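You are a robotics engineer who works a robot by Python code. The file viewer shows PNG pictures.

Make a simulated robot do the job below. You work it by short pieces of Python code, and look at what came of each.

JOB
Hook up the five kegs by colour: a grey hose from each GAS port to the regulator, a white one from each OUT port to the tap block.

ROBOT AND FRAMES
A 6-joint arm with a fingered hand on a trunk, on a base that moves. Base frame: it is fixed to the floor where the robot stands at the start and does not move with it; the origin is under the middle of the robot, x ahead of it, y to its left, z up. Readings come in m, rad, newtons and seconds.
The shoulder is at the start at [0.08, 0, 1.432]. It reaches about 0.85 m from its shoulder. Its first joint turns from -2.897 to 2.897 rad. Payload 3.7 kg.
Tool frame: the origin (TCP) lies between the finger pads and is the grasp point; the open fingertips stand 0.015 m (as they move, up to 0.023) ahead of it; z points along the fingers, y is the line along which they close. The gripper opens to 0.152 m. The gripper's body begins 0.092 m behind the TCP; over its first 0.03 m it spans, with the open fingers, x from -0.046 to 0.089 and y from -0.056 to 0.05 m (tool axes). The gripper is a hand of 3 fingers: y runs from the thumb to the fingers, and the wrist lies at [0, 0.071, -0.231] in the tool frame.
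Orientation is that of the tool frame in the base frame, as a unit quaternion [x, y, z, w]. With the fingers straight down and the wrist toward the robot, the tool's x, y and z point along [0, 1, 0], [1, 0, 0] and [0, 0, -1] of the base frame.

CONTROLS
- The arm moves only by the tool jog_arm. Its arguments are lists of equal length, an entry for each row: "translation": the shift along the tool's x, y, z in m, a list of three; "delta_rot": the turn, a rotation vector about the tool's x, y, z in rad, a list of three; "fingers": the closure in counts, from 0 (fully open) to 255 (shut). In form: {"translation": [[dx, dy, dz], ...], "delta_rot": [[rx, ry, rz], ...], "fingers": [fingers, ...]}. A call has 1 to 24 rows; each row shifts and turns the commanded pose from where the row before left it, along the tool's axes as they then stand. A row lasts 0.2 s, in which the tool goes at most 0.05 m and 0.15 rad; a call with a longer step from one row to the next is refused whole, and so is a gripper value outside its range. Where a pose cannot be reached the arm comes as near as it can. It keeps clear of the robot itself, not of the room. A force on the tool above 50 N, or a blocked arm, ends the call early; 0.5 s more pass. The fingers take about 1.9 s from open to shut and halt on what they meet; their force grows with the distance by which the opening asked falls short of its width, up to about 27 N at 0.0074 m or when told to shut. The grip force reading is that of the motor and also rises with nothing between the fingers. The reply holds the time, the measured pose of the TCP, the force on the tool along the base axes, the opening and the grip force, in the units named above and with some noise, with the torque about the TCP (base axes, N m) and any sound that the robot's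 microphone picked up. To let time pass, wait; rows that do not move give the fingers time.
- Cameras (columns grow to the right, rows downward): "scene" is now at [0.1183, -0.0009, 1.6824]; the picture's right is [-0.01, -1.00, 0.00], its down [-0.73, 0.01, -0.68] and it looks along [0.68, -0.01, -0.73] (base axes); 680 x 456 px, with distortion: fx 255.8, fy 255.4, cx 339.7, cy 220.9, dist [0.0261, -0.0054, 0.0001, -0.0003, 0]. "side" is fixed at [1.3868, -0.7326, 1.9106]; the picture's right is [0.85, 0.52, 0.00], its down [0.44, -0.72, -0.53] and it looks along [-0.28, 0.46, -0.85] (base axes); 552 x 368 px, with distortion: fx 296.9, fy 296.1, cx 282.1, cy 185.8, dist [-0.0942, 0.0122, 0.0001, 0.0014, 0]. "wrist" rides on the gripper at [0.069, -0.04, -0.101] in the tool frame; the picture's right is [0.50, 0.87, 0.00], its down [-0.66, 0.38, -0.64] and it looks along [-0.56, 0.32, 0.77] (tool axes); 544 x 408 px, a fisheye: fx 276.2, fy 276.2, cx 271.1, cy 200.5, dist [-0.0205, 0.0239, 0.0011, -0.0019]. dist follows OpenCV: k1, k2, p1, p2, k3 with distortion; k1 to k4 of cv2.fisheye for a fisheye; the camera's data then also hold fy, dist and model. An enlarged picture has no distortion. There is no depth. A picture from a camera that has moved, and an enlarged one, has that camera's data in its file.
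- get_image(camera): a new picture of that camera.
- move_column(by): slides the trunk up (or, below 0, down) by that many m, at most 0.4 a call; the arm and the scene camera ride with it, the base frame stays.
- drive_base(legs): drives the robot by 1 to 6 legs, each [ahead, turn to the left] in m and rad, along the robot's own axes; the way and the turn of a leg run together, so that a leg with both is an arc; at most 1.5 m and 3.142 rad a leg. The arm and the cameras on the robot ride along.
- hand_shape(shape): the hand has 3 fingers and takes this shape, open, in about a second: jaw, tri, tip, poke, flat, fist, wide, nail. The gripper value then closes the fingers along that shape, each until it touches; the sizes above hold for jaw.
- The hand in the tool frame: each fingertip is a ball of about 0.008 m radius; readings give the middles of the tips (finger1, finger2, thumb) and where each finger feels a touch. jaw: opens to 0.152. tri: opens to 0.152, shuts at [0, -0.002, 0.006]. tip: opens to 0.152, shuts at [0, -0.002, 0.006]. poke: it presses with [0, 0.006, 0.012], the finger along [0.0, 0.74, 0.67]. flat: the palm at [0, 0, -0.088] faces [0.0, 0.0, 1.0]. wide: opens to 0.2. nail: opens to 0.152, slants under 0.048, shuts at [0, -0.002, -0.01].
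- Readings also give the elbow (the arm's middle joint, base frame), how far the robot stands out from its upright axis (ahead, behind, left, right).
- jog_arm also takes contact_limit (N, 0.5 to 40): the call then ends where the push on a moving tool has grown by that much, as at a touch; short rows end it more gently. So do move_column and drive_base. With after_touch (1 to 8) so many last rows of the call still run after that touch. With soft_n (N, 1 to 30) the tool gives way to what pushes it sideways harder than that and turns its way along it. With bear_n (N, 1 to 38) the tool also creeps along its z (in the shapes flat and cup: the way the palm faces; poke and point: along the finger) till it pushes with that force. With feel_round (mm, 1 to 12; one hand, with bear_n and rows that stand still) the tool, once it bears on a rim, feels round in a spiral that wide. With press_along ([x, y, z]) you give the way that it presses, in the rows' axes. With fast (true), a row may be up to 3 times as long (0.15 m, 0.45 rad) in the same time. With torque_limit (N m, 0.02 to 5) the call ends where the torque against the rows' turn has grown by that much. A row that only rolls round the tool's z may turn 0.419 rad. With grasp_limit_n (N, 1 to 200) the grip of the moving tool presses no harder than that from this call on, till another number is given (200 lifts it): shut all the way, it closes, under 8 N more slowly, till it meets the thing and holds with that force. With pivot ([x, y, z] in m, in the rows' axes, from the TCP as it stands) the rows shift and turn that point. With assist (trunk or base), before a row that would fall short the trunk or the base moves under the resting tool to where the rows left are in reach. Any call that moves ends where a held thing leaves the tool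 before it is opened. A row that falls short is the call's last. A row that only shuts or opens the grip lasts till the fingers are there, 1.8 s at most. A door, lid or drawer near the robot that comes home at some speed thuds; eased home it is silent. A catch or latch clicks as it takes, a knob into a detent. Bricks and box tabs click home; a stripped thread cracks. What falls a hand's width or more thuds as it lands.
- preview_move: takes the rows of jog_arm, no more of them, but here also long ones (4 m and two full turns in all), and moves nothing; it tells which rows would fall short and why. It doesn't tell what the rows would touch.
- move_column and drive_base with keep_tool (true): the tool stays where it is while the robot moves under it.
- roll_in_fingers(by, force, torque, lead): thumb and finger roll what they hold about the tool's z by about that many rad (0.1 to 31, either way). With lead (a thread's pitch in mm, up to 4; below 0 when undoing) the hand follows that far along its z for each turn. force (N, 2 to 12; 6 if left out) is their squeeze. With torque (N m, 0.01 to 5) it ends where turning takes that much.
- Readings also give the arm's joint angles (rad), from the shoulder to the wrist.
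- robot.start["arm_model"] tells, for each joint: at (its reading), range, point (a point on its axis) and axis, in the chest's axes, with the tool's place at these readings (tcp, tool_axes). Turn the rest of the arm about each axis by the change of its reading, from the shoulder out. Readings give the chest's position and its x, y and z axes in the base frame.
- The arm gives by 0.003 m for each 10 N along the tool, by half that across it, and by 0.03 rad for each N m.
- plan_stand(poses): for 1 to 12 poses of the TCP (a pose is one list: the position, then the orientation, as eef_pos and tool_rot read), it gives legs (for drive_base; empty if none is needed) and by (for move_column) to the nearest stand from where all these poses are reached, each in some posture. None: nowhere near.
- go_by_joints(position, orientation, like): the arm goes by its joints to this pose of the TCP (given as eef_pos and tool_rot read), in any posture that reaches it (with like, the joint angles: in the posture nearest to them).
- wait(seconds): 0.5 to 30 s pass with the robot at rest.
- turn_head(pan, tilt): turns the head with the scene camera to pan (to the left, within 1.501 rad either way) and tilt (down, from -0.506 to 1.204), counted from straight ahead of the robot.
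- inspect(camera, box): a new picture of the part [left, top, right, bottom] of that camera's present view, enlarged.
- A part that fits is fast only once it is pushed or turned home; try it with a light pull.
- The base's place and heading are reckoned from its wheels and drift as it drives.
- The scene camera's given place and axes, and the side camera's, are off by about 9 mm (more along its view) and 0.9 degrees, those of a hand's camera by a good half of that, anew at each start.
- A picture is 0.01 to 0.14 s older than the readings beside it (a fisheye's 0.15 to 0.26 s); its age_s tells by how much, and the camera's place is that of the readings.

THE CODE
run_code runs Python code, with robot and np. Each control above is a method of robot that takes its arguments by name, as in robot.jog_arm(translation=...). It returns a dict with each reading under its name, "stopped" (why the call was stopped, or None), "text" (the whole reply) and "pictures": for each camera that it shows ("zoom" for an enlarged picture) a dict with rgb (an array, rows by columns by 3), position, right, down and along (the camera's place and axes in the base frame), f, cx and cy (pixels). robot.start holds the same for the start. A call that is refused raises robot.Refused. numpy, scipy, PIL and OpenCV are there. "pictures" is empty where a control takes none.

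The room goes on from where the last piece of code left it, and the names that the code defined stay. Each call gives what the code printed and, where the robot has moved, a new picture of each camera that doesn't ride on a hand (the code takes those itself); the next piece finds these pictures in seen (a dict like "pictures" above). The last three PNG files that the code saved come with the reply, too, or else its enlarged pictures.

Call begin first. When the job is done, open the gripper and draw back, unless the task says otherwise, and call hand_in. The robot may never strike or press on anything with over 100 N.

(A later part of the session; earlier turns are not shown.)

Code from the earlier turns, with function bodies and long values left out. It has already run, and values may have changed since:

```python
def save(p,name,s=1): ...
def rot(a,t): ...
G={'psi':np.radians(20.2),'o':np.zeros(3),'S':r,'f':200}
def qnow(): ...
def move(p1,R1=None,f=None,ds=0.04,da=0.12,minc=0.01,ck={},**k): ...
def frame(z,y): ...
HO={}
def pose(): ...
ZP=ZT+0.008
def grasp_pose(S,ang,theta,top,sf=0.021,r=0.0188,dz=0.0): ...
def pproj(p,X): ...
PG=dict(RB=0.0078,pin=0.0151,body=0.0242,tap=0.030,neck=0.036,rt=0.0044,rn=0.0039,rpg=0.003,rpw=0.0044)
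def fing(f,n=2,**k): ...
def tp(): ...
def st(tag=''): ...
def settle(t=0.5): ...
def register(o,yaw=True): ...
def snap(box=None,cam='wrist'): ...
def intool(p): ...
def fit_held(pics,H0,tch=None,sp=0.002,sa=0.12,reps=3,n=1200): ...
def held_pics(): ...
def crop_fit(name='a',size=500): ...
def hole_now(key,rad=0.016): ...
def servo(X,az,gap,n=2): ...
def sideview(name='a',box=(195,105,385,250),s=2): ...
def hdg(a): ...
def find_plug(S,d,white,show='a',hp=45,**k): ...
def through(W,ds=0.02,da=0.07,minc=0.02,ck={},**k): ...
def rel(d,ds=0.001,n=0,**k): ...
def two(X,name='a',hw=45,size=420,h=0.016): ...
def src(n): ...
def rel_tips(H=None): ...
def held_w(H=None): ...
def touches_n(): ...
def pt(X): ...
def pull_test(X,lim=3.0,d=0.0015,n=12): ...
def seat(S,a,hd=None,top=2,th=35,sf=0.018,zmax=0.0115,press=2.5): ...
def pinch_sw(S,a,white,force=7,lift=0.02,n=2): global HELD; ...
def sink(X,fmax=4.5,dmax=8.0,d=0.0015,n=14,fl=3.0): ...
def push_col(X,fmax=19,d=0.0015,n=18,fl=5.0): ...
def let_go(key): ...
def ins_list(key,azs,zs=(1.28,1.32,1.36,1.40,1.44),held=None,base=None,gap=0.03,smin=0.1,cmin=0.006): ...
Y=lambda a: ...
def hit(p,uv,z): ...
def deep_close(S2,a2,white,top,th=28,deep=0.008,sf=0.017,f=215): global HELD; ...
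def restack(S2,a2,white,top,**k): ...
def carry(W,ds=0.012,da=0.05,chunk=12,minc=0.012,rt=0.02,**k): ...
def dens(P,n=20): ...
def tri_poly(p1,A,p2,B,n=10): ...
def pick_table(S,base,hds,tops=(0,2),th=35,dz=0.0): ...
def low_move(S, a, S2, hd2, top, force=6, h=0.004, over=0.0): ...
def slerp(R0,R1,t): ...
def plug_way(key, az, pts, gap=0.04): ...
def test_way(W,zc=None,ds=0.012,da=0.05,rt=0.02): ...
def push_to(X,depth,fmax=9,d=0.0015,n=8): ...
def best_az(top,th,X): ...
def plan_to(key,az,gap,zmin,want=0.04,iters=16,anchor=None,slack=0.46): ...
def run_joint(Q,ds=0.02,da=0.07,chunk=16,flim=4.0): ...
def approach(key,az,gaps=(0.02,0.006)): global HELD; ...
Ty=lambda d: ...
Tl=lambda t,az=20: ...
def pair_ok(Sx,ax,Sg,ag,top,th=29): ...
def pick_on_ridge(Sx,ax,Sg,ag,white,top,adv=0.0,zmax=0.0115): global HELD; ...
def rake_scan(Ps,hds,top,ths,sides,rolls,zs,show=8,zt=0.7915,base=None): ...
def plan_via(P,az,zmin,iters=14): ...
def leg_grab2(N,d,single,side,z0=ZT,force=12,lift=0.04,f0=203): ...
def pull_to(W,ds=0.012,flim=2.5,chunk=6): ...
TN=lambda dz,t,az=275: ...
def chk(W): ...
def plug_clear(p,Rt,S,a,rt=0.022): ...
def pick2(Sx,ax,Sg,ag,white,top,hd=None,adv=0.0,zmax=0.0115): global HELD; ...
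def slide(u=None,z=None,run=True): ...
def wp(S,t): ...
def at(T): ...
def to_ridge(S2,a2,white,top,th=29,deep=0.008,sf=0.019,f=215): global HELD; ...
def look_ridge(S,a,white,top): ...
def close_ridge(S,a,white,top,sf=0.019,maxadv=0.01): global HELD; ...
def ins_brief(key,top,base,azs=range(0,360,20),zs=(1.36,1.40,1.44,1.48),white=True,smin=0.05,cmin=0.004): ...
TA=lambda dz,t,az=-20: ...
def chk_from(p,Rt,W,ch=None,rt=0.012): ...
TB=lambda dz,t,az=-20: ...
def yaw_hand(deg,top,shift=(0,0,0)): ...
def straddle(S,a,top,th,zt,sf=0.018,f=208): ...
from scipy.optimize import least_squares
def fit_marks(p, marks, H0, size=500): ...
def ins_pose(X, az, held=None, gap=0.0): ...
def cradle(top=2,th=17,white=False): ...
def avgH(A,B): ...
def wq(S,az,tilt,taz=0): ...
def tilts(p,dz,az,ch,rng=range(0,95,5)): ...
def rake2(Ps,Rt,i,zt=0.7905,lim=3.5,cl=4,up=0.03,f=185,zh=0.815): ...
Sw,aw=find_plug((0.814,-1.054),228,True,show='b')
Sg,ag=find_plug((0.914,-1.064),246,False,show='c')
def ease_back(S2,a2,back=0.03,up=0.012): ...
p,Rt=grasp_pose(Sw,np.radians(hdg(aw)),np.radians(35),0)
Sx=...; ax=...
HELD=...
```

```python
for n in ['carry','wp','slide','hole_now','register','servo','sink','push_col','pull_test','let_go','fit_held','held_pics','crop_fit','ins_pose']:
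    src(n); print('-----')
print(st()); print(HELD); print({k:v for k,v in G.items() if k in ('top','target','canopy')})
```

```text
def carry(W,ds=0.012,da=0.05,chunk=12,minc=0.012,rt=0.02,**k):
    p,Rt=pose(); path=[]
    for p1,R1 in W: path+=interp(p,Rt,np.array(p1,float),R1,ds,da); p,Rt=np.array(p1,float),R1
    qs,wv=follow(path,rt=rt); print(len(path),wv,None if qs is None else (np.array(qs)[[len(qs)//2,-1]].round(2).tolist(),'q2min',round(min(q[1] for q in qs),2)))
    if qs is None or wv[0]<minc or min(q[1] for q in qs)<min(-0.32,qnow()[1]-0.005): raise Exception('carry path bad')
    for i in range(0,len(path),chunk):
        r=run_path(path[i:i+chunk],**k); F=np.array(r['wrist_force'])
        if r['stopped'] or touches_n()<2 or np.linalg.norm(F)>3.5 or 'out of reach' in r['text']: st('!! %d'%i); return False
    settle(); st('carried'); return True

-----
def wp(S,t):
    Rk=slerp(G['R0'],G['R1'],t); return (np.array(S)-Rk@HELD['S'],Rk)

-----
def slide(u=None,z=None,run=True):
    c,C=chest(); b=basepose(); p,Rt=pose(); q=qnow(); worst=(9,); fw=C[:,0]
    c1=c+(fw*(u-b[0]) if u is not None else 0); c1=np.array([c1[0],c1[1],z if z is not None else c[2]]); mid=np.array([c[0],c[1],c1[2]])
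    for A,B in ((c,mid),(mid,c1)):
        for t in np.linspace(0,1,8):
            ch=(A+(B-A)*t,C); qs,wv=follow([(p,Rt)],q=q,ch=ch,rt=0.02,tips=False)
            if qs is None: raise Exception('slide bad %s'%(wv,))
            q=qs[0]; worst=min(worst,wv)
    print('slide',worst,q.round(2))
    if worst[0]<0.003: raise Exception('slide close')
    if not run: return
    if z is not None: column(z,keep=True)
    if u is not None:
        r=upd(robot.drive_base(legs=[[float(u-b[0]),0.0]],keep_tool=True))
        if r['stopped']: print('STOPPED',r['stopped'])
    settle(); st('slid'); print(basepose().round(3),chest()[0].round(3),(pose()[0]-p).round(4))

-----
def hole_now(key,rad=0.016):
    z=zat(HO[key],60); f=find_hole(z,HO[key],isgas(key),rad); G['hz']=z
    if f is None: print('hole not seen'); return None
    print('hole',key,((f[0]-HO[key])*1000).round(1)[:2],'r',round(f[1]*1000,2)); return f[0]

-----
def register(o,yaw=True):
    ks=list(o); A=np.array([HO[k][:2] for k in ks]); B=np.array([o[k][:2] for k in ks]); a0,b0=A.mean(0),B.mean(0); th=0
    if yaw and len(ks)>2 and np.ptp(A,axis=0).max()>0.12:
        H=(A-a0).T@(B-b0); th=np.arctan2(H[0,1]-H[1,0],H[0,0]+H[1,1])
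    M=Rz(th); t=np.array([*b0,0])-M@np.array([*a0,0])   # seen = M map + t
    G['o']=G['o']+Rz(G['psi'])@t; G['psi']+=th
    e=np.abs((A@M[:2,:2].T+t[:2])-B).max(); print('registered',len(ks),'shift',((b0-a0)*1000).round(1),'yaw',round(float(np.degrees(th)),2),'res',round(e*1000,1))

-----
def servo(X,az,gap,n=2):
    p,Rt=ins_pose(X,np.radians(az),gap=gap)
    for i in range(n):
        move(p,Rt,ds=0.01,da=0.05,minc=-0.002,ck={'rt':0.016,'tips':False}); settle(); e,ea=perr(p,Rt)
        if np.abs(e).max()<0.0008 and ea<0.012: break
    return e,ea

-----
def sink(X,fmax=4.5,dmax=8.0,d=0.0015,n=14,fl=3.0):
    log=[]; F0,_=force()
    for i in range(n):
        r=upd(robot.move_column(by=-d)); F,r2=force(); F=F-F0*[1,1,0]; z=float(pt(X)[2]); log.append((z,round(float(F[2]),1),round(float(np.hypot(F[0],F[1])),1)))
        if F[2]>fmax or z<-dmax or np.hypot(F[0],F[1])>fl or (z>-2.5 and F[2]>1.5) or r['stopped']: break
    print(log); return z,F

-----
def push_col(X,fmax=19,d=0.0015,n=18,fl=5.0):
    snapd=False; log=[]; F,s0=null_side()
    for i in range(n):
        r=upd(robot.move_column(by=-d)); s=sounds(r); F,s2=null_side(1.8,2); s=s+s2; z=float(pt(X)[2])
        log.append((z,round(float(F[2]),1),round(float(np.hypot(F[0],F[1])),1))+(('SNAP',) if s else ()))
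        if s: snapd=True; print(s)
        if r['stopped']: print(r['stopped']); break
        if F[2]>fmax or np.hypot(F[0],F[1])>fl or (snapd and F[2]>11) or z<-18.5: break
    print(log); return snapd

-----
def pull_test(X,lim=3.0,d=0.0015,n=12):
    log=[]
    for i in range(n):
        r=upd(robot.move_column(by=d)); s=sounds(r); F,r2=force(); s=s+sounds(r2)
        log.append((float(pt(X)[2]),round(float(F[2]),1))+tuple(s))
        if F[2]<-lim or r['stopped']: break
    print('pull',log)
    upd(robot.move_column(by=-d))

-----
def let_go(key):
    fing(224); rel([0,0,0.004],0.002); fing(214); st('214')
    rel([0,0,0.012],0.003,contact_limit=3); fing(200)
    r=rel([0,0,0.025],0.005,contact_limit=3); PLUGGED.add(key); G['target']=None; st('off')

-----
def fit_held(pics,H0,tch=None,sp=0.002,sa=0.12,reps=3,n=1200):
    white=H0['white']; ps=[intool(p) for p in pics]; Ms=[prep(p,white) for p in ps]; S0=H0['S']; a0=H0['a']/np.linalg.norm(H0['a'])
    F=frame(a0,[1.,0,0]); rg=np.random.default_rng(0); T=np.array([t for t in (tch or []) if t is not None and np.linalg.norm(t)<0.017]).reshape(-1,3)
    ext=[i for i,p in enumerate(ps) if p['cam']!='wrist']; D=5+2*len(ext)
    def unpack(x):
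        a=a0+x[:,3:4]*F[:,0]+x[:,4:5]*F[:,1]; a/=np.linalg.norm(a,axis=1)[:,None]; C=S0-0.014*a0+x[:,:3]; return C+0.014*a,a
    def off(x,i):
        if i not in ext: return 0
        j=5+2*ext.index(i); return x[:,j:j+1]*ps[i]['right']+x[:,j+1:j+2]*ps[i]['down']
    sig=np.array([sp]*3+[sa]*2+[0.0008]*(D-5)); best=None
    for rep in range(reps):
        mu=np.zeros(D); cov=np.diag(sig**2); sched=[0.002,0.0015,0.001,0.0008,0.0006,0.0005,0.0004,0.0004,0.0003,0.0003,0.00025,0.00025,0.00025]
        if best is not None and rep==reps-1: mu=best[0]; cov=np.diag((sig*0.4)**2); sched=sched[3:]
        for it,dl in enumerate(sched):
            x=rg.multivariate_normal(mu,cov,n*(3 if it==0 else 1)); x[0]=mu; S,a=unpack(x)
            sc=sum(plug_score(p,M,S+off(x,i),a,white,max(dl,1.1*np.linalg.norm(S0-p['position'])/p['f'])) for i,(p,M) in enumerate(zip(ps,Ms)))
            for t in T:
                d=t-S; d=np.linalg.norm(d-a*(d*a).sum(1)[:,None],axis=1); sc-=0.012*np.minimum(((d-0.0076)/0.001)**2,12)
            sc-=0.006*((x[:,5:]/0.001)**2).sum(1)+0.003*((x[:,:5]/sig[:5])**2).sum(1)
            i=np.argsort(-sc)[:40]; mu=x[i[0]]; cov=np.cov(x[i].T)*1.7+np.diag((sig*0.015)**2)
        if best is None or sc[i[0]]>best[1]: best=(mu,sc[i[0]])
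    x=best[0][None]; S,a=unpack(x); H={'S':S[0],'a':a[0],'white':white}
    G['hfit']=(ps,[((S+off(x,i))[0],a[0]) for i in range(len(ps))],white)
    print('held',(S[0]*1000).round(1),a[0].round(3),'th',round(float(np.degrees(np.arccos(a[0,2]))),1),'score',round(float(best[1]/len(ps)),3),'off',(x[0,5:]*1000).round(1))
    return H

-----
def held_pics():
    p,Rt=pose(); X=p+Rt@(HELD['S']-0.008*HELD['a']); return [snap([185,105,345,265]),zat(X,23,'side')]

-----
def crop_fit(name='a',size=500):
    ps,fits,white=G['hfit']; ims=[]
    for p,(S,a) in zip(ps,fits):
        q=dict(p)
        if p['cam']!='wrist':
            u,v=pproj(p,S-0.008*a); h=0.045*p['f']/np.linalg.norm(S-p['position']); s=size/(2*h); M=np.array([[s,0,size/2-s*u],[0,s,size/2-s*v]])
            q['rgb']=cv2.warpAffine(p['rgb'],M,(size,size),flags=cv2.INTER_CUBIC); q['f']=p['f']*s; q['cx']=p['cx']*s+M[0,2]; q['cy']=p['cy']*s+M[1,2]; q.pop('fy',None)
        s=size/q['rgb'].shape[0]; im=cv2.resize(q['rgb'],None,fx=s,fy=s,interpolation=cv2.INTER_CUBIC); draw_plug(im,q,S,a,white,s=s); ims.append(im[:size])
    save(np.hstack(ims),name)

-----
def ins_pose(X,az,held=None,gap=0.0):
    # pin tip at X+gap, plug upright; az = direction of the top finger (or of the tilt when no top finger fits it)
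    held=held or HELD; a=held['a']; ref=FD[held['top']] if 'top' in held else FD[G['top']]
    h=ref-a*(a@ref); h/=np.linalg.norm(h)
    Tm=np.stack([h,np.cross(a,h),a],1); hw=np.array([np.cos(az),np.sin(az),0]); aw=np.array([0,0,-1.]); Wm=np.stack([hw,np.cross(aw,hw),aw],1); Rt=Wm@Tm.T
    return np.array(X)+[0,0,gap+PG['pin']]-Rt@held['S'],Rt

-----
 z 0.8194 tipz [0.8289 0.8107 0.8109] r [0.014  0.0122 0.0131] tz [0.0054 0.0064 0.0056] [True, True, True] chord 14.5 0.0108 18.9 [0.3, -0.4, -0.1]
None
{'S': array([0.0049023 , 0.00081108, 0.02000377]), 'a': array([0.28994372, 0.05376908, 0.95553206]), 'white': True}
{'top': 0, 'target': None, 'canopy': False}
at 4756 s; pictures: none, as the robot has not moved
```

```python
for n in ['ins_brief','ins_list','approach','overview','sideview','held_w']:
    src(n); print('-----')
key='tapG'; az=278
G['R0']=pose()[1]; G['R1']=ins_pose(HO[key],np.radians(az),gap=0.04)[1]; G['target']=key
S0,a0=held_w()[:2]; print(S0,a0)
print(qnow().round(2))
ok=carry([wp(S0+[0,0,0.04],0)])
```

```text
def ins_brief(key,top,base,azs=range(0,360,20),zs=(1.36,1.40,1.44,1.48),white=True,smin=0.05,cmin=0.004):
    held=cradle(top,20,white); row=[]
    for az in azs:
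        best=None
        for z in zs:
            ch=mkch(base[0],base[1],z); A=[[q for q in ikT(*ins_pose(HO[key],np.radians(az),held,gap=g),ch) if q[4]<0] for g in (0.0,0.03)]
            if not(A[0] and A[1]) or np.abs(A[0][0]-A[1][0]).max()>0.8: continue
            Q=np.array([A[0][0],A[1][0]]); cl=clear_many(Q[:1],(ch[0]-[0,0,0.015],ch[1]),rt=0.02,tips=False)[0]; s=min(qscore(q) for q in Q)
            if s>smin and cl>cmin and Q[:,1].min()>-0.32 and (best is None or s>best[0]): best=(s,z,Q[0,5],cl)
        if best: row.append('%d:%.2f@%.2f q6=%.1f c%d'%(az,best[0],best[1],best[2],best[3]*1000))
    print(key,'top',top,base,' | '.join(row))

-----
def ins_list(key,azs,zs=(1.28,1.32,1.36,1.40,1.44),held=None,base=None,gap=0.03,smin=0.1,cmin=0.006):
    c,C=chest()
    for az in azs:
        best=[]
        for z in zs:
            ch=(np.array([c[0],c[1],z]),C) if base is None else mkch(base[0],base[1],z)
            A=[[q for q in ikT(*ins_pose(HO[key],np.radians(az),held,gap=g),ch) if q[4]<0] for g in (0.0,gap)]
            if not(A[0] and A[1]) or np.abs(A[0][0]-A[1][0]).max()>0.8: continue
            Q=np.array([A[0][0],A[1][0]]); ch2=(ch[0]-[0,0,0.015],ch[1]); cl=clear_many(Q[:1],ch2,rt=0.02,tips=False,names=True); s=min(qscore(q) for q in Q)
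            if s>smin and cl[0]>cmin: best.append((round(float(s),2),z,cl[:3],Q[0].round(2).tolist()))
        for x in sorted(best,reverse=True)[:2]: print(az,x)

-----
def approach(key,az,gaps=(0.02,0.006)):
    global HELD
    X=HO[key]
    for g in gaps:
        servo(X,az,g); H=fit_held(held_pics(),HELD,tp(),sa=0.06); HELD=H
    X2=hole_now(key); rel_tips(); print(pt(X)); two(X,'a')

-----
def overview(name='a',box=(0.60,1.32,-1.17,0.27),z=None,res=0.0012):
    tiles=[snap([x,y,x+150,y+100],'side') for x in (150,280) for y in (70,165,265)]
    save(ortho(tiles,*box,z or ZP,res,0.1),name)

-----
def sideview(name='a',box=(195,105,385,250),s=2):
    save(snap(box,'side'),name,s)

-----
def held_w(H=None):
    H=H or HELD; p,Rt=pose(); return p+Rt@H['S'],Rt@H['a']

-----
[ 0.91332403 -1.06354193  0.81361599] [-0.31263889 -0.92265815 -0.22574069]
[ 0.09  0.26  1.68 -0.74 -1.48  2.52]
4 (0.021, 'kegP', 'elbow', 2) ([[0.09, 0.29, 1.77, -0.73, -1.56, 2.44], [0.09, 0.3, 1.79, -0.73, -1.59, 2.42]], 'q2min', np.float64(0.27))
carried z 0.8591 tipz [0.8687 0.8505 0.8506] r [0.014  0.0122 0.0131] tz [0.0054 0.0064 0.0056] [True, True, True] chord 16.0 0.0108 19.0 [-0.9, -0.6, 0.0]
at 4758 s; pictures: scene, side
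```

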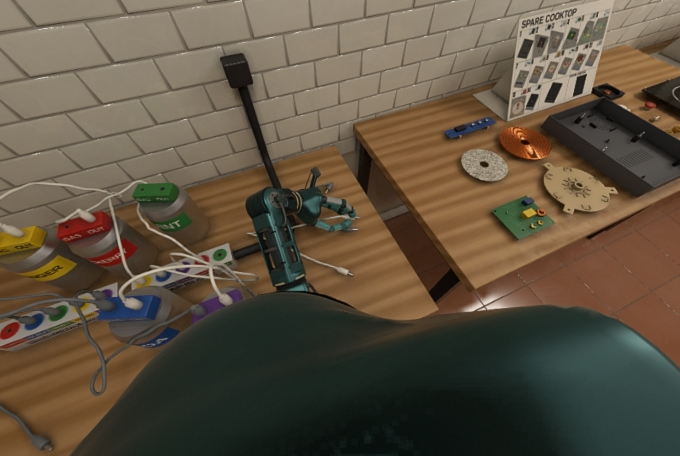

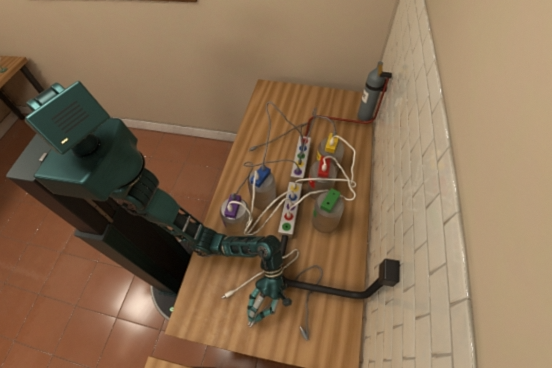

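```python
slide(z=1.38)
ok=carry([wp((0.92,-1.02,0.92),0.3)])
if ok:
    slide(z=1.48)
sideview('a',(195,170,385,340),2)
```

```text
slide (0.021, 'kegP', 'elbow', 0) [ 0.09  0.26  1.23 -0.82 -1.16  2.85]
slid z 0.8594 tipz [0.869  0.8508 0.8509] r [0.014  0.0122 0.0131] tz [0.0054 0.0064 0.0056] [True, True, True] chord 14.4 0.0116 18.4 [1.5, 0.2, 0.1]
[ 0.484 -0.82   0.005] [ 0.484 -0.822  1.378] [-0.0002 -0.      0.0004]
9 (0.0456, 'kegP', 'elbow', 0) ([[0.13, 0.21, 1.62, -0.49, -1.37, 2.55], [0.18, 0.23, 1.81, -0.27, -1.57, 2.43]], 'q2min', np.float64(0.21))
carried z 0.933 tipz [0.9373 0.9253 0.9243] r [0.014  0.0122 0.0128] tz [0.0054 0.0064 0.0048] [True, True, True] chord 14.9 0.0119 18.7 [1.3, -1.5, 0.2]
slide (0.0739, 'plugPo', 'elbow', 0) [ 0.18  0.18  1.49 -0.28 -1.21  2.53]
slid z 0.9322 tipz [0.9366 0.9246 0.9235] r [0.014  0.0122 0.0128] tz [0.0054 0.0064 0.0048] [True, True, True] chord 14.5 0.0118 18.7 [0.3, 0.0, -0.4]
[ 0.484 -0.82   0.005] [ 0.483 -0.821  1.48 ] [-0.0001  0.0008 -0.0007]
at 4767 s; pictures: scene, side, a.png
```

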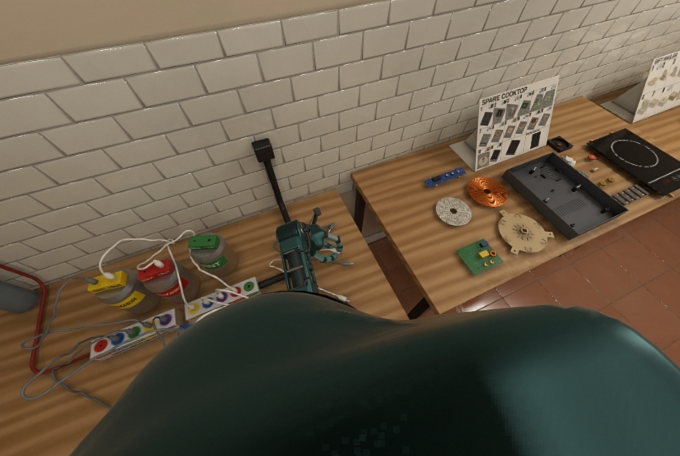

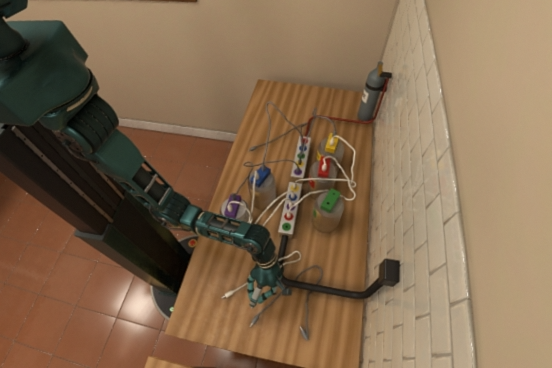

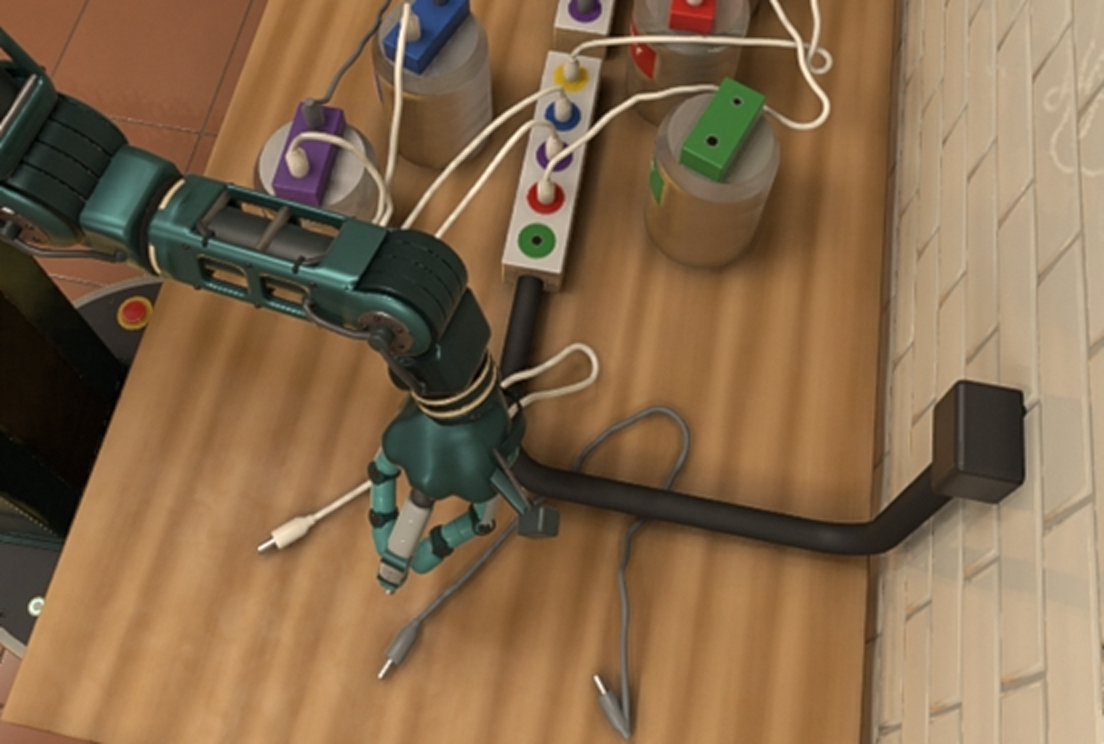

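```python
ok=carry([wp((0.94,-0.96,0.98),0.6),wp((0.975,-0.85,0.99),0.9),wp((0.98,-0.77,0.96),1.0)])
sideview('a',(195,150,385,320),2)
```

```text
26 (0.1107, 'kegG', 'tk1', 25) ([[0.28, 0.3, 1.71, 0.4, -1.63, 2.44], [0.15, 0.31, 1.52, 0.71, -1.45, 2.49]], 'q2min', np.float64(0.19))
carried z 0.9805 tipz [0.9715 0.9772 0.9765] r [0.014  0.012  0.0112] tz [0.0054 0.0062 0.0047] [True, True, True] chord 11.8 0.0118 18.6 [0.1, 0.4, -1.6]
at 4775 s; pictures: scene, side, a.png
```

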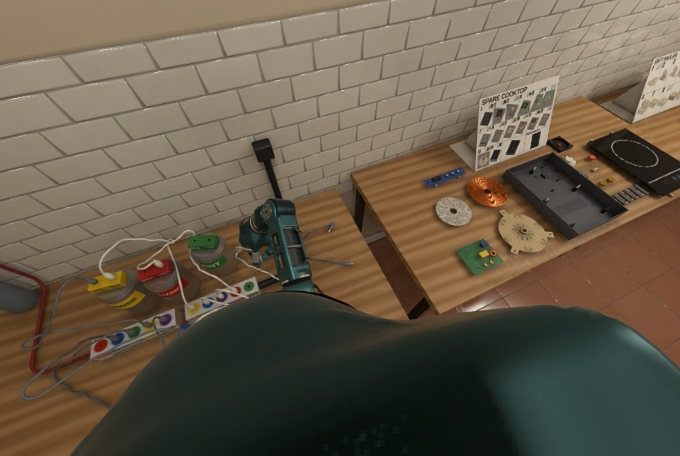

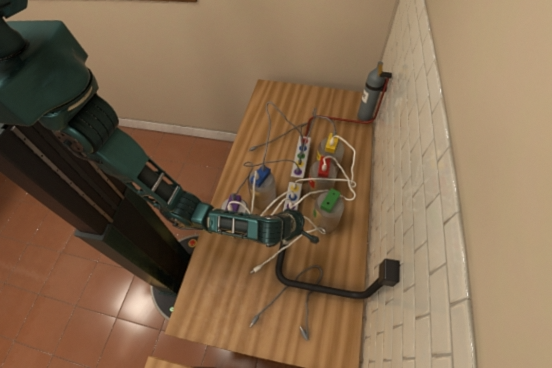

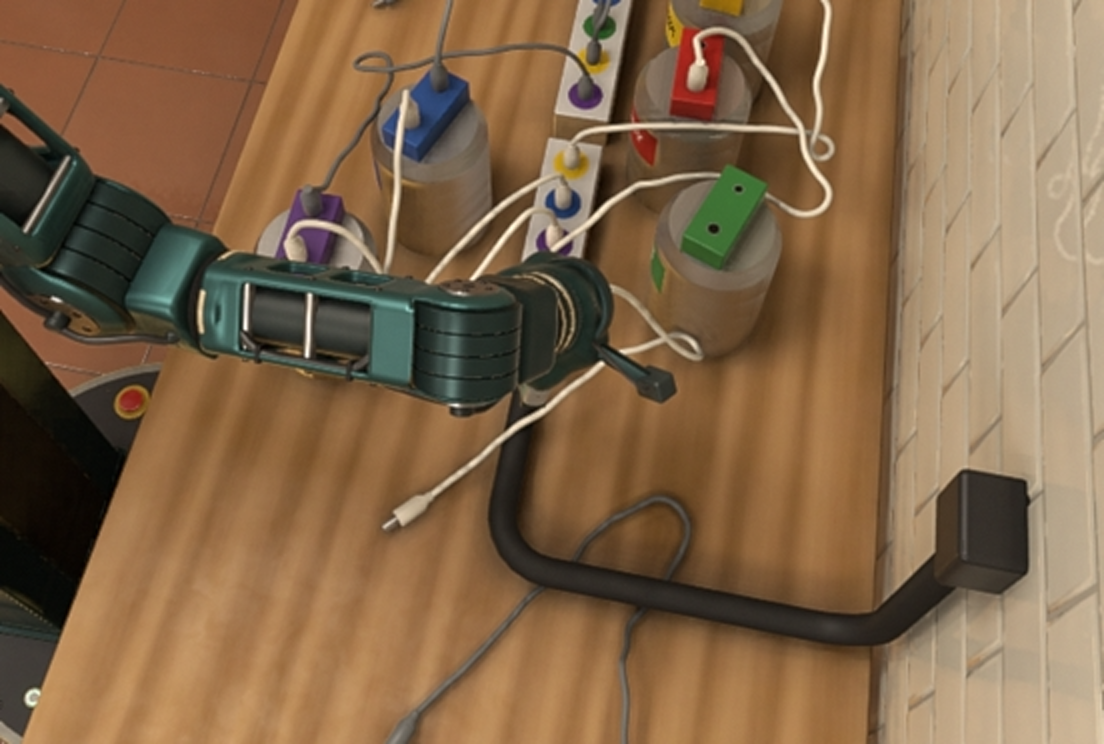

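```python
X=HO[key]
ok=carry([wp((0.975,-0.715,0.92),1.0),ins_pose(X,np.radians(az),gap=0.035)],minc=0.004)
X2=hole_now(key)
H=fit_held(held_pics()[:1],HELD,tp(),sa=0.12); crop_fit('b')
save(G['hz'],'c')
sideview('a',(195,150,385,320),2)
```

```text
10 (0.0351, 'plugtapR', 'ttip', 9) ([[0.01, 0.27, 1.42, 0.68, -1.26, 2.5], [-0.05, 0.27, 1.28, 0.7, -1.11, 2.45]], 'q2min', np.float64(0.27))
carried z 0.9013 tipz [0.8927 0.8979 0.8968] r [0.0152 0.0112 0.0114] tz [0.0047 0.0063 0.0053] [True, True, True] chord 10.0 0.012 18.8 [-0.6, 0.3, -0.4]
hole tapG [6.8 0.4] r 5.2
held [ 4.2  0.9 18.7] [ 0.099 -0.007  0.995] th 5.7 score 0.476 off []
at 4784 s; pictures: scene, side, b.png, c.png, a.png
```

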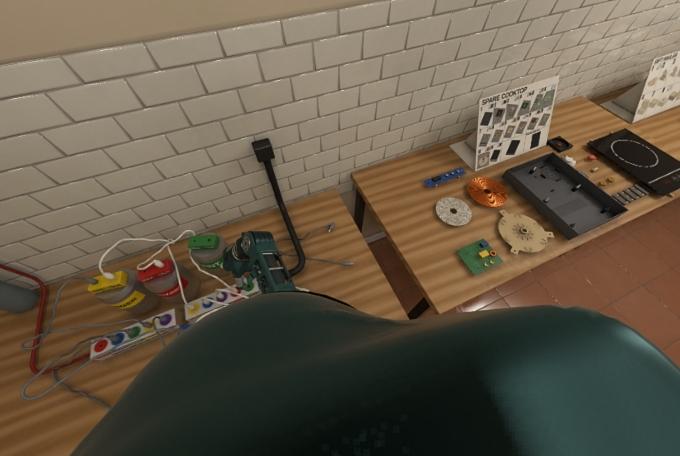

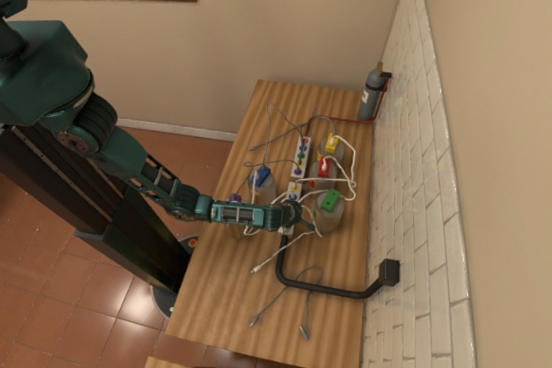

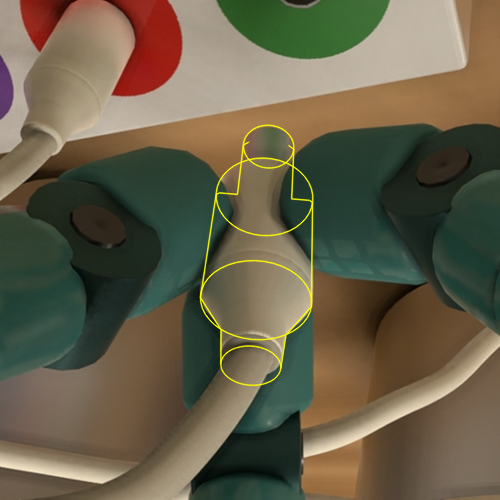

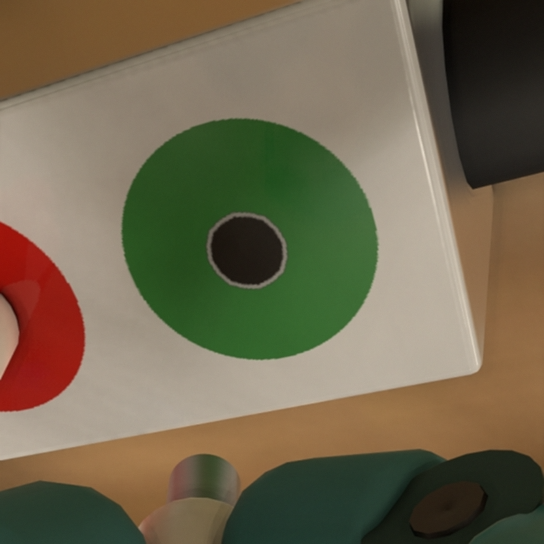

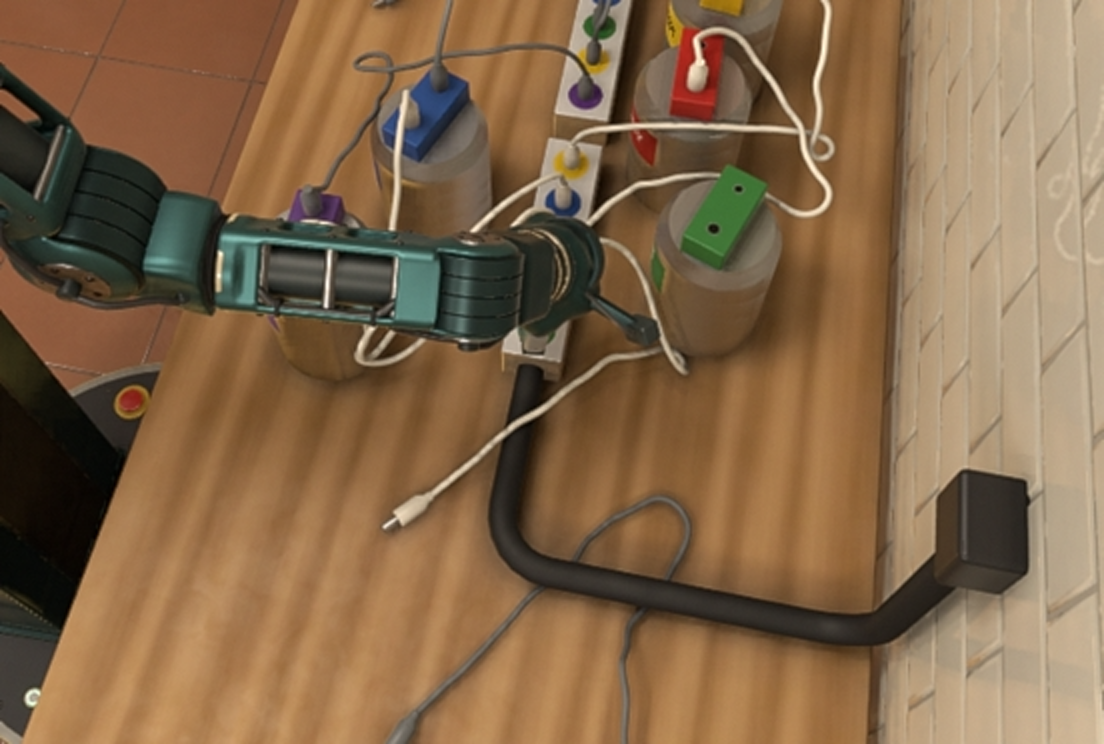

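```python
register({key:X2}); HELD=H
servo(X,az,0.015)
X2=hole_now(key)
H=fit_held(held_pics(),HELD,tp(),sa=0.08); crop_fit('b')
st(); print(pt(X))
two(X,'a')
```

```text
registered 1 shift [6.8 0.4] yaw 0.0 res 0.0
hole tapG [-0.2  0.5] r 5.05
held [ 2.   1.4 16.3] [-0.084  0.002  0.997] th 4.8 score 0.376 off [0.5 0.4]
 z 0.8791 tipz [0.8719 0.8754 0.8747] r [0.0164 0.0103 0.011 ] tz [0.0057 0.0047 0.0044] [True, True, True] chord 12.1 0.012 18.8 [0.0, 0.0, -0.1]
[-1.  -0.3 14.6]
at 4790 s; pictures: scene, side, b.png, a.png
```

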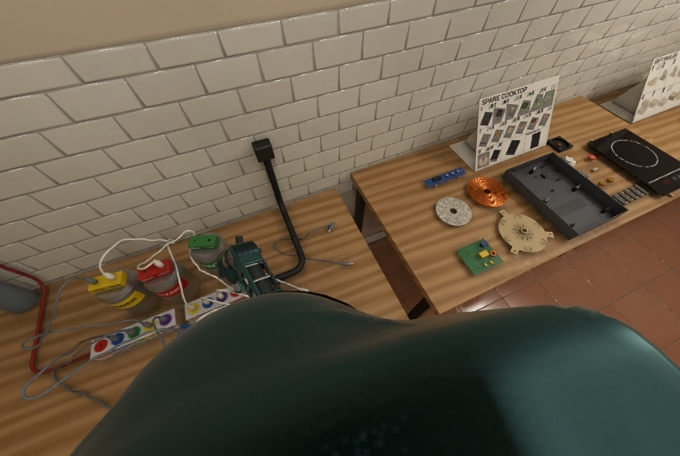

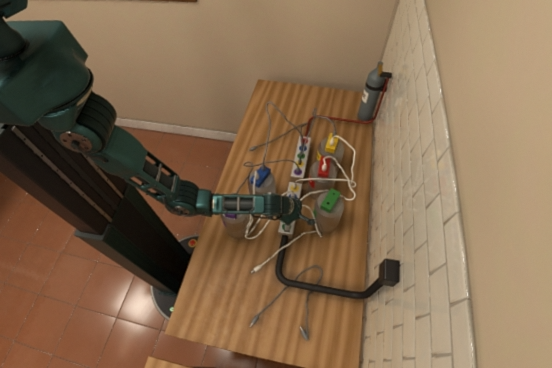

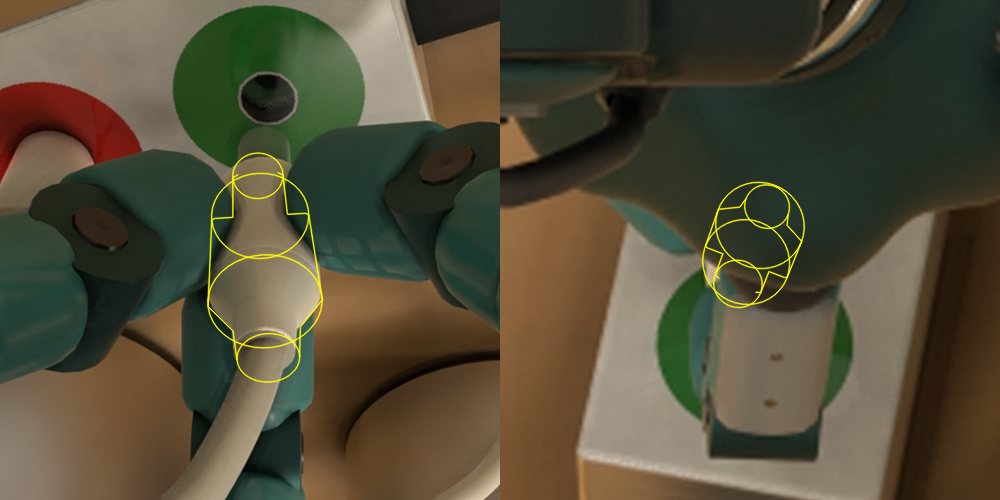

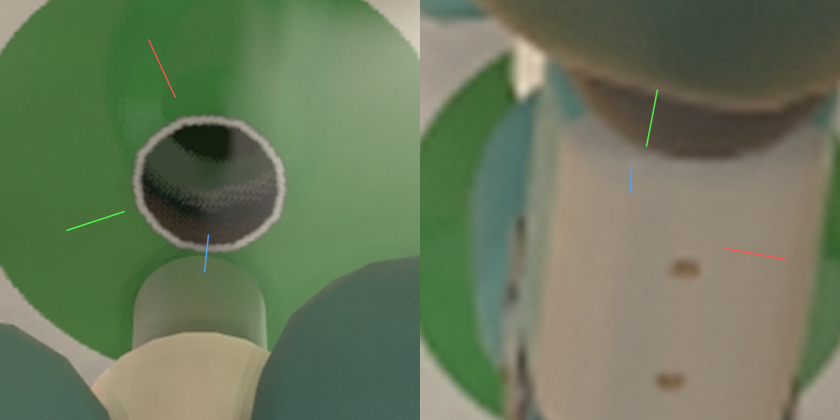

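```python
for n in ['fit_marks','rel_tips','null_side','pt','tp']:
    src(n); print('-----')
rel_tips(); print(tp())
z=snap([215,125,315,225]); save(z,'a',2); print(z['rgb'].shape)
print(PG)
```

```text
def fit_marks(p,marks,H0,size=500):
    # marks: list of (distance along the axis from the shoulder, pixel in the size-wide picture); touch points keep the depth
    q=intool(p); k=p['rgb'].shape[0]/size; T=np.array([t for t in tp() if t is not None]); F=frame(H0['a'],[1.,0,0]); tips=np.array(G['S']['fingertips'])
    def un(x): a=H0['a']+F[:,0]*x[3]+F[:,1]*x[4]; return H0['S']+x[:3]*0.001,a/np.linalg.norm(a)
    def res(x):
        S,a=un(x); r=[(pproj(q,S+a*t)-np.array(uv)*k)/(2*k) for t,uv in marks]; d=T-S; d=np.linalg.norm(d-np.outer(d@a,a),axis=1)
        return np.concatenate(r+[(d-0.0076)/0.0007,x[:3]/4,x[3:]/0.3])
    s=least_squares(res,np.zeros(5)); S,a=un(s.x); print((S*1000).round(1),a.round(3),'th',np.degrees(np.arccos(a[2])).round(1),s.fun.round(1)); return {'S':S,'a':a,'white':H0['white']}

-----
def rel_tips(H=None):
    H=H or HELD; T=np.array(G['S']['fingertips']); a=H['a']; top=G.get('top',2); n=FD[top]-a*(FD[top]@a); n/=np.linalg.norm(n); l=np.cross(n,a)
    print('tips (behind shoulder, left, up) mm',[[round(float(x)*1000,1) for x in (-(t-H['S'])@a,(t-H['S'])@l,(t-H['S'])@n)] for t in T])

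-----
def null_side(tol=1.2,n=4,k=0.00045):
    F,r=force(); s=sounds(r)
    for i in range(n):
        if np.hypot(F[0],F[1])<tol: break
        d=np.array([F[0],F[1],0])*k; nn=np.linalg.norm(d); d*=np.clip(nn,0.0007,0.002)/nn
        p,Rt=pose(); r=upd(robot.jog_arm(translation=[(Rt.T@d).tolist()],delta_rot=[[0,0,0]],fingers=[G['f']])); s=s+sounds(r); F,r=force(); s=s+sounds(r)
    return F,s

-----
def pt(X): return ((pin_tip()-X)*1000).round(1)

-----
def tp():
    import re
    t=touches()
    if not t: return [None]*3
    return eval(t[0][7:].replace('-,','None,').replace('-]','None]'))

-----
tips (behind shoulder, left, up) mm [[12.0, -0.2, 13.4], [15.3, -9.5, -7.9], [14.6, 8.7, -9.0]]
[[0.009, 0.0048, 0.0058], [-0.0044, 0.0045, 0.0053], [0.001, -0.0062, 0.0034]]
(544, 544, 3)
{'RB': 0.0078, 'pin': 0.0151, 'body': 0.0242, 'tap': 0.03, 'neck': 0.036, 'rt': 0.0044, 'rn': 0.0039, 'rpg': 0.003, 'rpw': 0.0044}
at 4790 s; pictures: a.png
```

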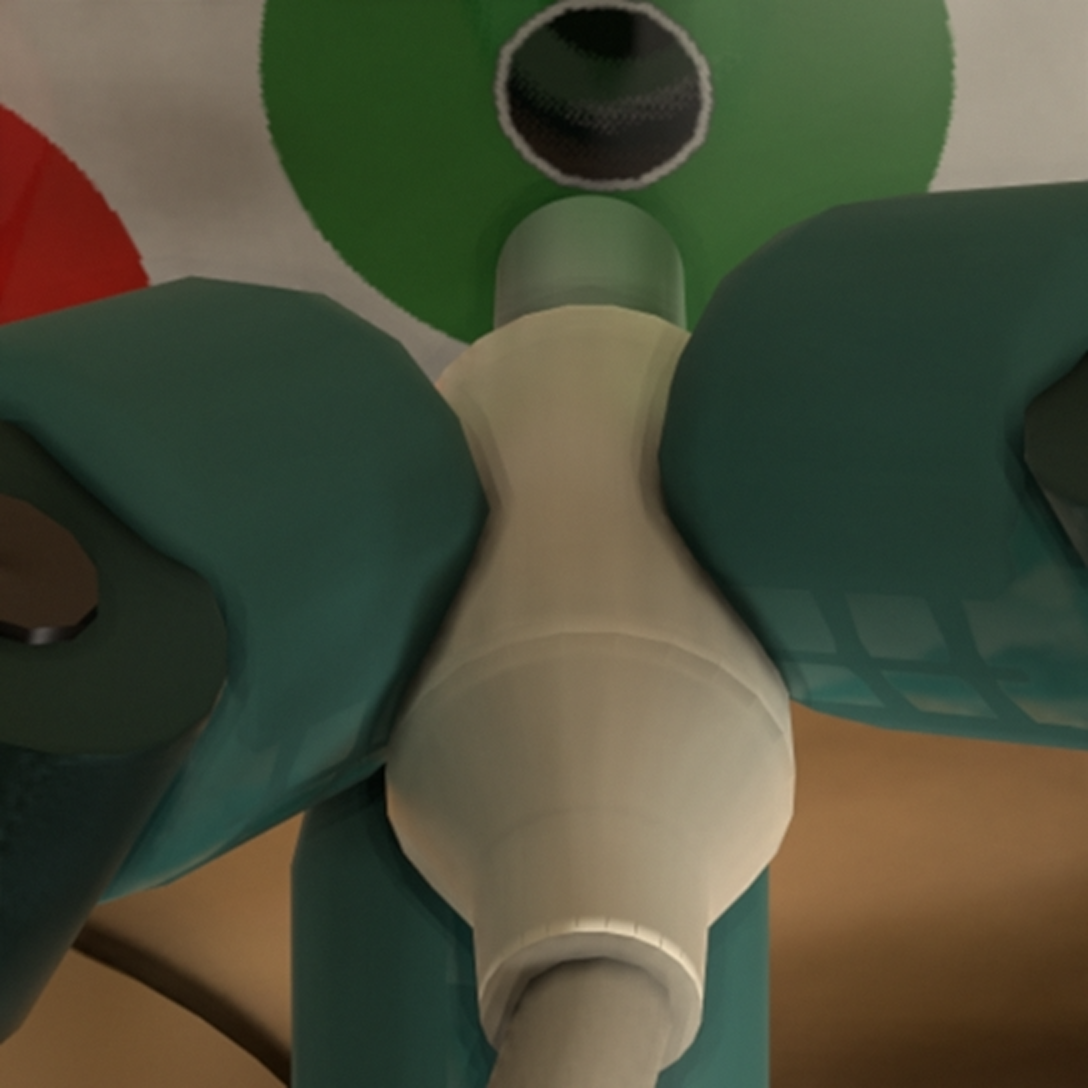

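```python
def fit_edges(p,E,H0,size=1088):
    # E: list of (t along axis from shoulder, radius, top y, left x, right x) in a size-wide picture; None where not seen
    q=intool(p); k=p['rgb'].shape[0]/size; T=np.array([t for t in tp() if t is not None]); F=frame(H0['a'],[1.,0,0]); th=np.linspace(0,2*np.pi,180)
    def un(x): a=H0['a']+F[:,0]*x[3]+F[:,1]*x[4]; return H0['S']+x[:3]*0.001,a/np.linalg.norm(a)
    def res(x):
        S,a=un(x); Fr=frame(a,[1.,0,0]); r=[]
        for t,rad,ty,lx,rx in E:
            P=S+a*t+rad*(np.outer(np.cos(th),Fr[:,0])+np.outer(np.sin(th),Fr[:,1])); uv=np.array([pproj(q,w) for w in P])/k
            if ty is not None: r.append((uv[:,1].min()-ty)/4)
            if lx is not None: r.append((uv[:,0].min()-lx)/4)
            if rx is not None: r.append((uv[:,0].max()-rx)/4)
        d=T-S; d=np.linalg.norm(d-np.outer(d@a,a),axis=1)
        return np.concatenate([r,(d-0.0076)/0.001,x[:3]/6,x[3:]/0.3])
    s=least_squares(res,np.zeros(5),diff_step=None,x_scale=[1,1,1,.03,.03]); S,a=un(s.x); print((S*1000).round(1),a.round(3),'th',np.degrees(np.arccos(a[2])).round(1),s.fun.round(1)); return {'S':S,'a':a,'white':H0['white']}
H=fit_edges(z,[(PG['pin'],PG['rpw'],197,497,683),(0,PG['RB'],305,None,None),(-PG['body'],PG['RB'],632,387,795),(-PG['neck'],PG['rn'],920,479,703)],HELD)
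print(HELD)
```

```text
[ 3.5  1.3 19.7] [ 0.006 -0.012  1.   ] th 0.8 [ 1.2  0.8 -0.9 -1.5 -0.3  0.6 -0.8  0.7  0.7 -0.7 -1.1  0.7  0.5 -0.1
  0.1  0.2  0.  -0.3]
{'S': array([0.0041531 , 0.00090072, 0.01869785]), 'a': array([ 0.09899146, -0.00721352,  0.99506214]), 'white': True}
at 4790 s; pictures: none, as the robot has not moved
```

```python
HELD={'S':(H['S']*2+HELD['S'])/3,'a':(H['a']*2+HELD['a'])/np.linalg.norm(H['a']*2+HELD['a']),'white':True}
register({key:X2})
servo(X,az,0.003)
print(pt(X)); two(X,'a')
zz,F=sink(X)
print(F.round(1)); two(X,'b')
```

```text
registered 1 shift [-0.2  0.5] yaw 0.0 res 0.0
[ 0.5 -0.2  3.7]
[(1.6, -0.1, 0.6), (0.5, 0.2, 0.4), (-1.3, 0.1, 0.6), (-2.4, 0.3, 0.9), (-4.3, 1.9, 0.7), (-4.7, 2.6, 0.3), (-5.5, 4.1, 0.6), (-7.8, 3.3, 0.7), (-9.6, 3.7, 0.4)]
[ 0.4 -0.1  3.7]
at 4802 s; pictures: scene, side, a.png, b.png
```

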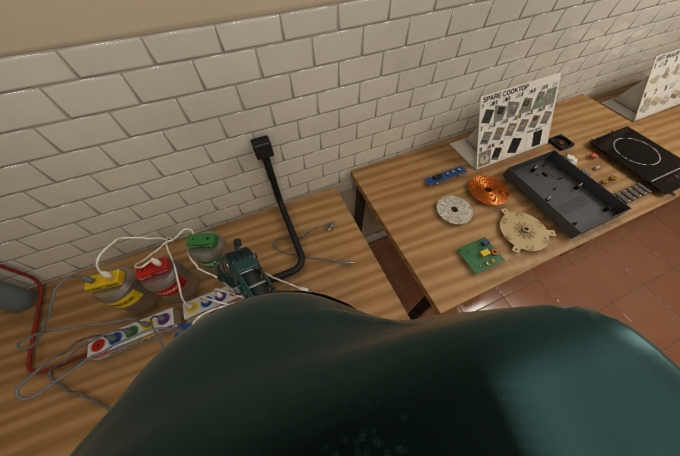

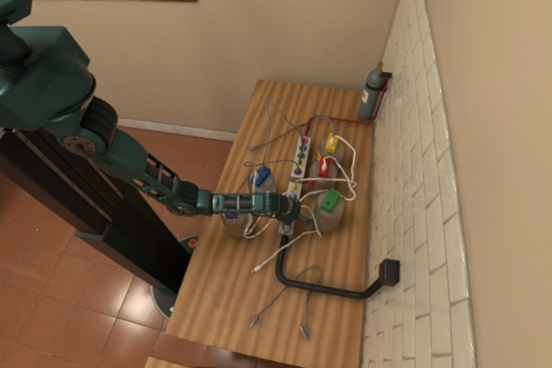

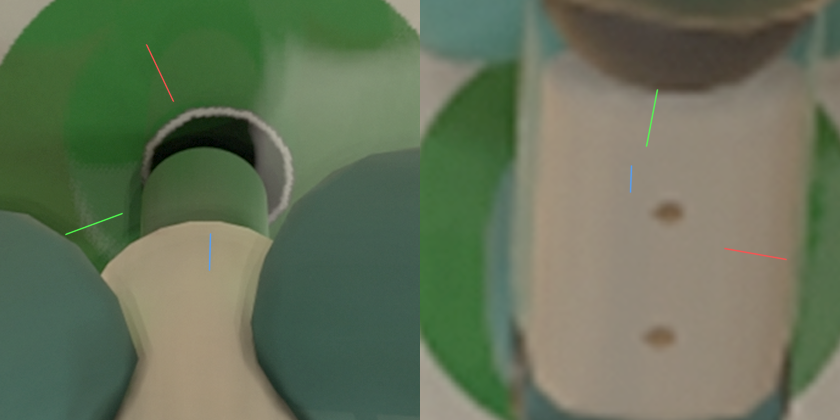

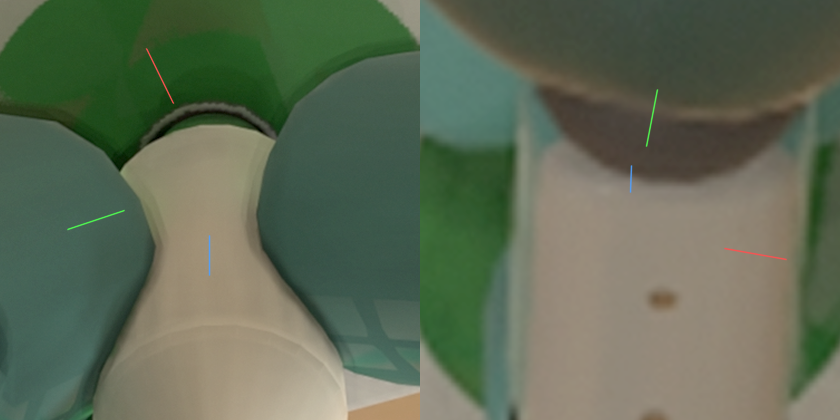

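```python
sn=push_col(X); st()
two(X,'a')
if sn: pull_test(X,lim=1.5)
```

```text
['heard: snap']
[(-9.6, 4.5, 1.2), (-9.7, 6.1, 1.3), (-10.4, 8.1, 1.5), (-12.0, 10.4, 0.3), (-11.9, 11.5, 1.2), (-12.7, 13.4, 1.0), (-15.2, 9.9, 1.1, 'SNAP'), (-17.3, 12.2, 1.6)]
 z 0.8475 tipz [0.8415 0.8437 0.8434] r [0.0164 0.0107 0.0108] tz [0.0057 0.0042 0.004 ] [True, True, True] chord 10.1 0.0122 26.9 [-2.4, 0.8, 12.0]
pull [(-17.1, 10.4), (-16.8, 6.9), (-16.3, 4.7), (-16.8, 0.6), (-16.2, -1.3), (-15.3, -3.4)]
at 4820 s; pictures: scene, side, a.png
```

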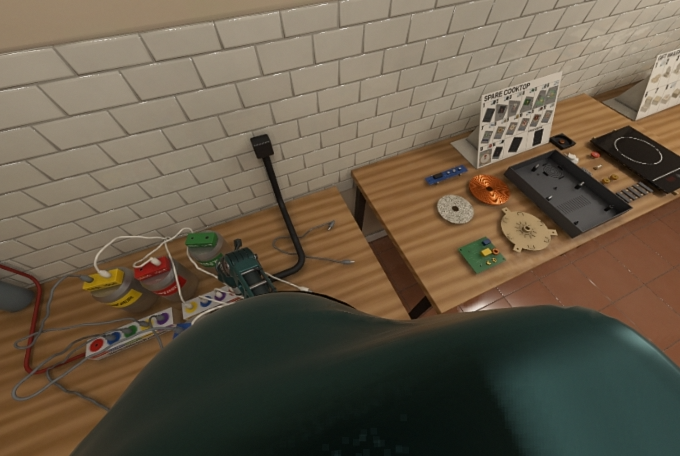

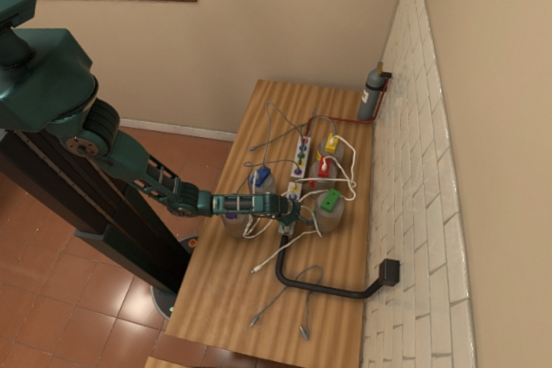

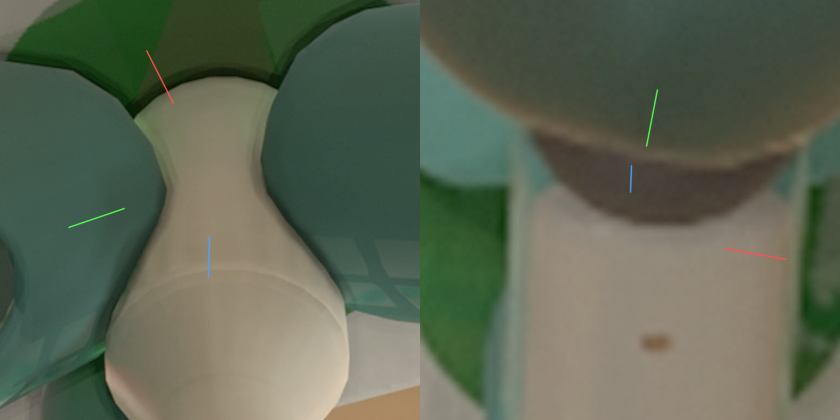

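```python
let_go(key)
save(snap([0,0,544,408]),'b')
r=rel([0,0,0.04],0.008,contact_limit=3); st()
save(snap([0,0,544,408]),'c')
sideview('a',(195,150,385,320),2)
```

```text
214 z 0.8549 tipz [0.8487 0.8492 0.8479] r [0.0204 0.0195 0.021 ] tz [0.0057 0.0064 0.0066] [False, False, False] chord None 0.0228 0.0 [-0.6, -0.6, 0.1]
off z 0.8919 tipz [0.885  0.8865 0.8857] r [0.0243 0.0236 0.025 ] tz [0.0064 0.0063 0.0058] [False, False, False] chord None 0.0321 0.0 [0.4, -0.5, -0.4]
 z 0.9311 tipz [0.9242 0.9257 0.9249] r [0.0243 0.0236 0.0245] tz [0.0064 0.0063 0.0058] [False, False, False] chord None 0.0315 0.0 [0.9, -0.6, 0.2]
at 4829 s; pictures: scene, side, b.png, c.png, a.png
```

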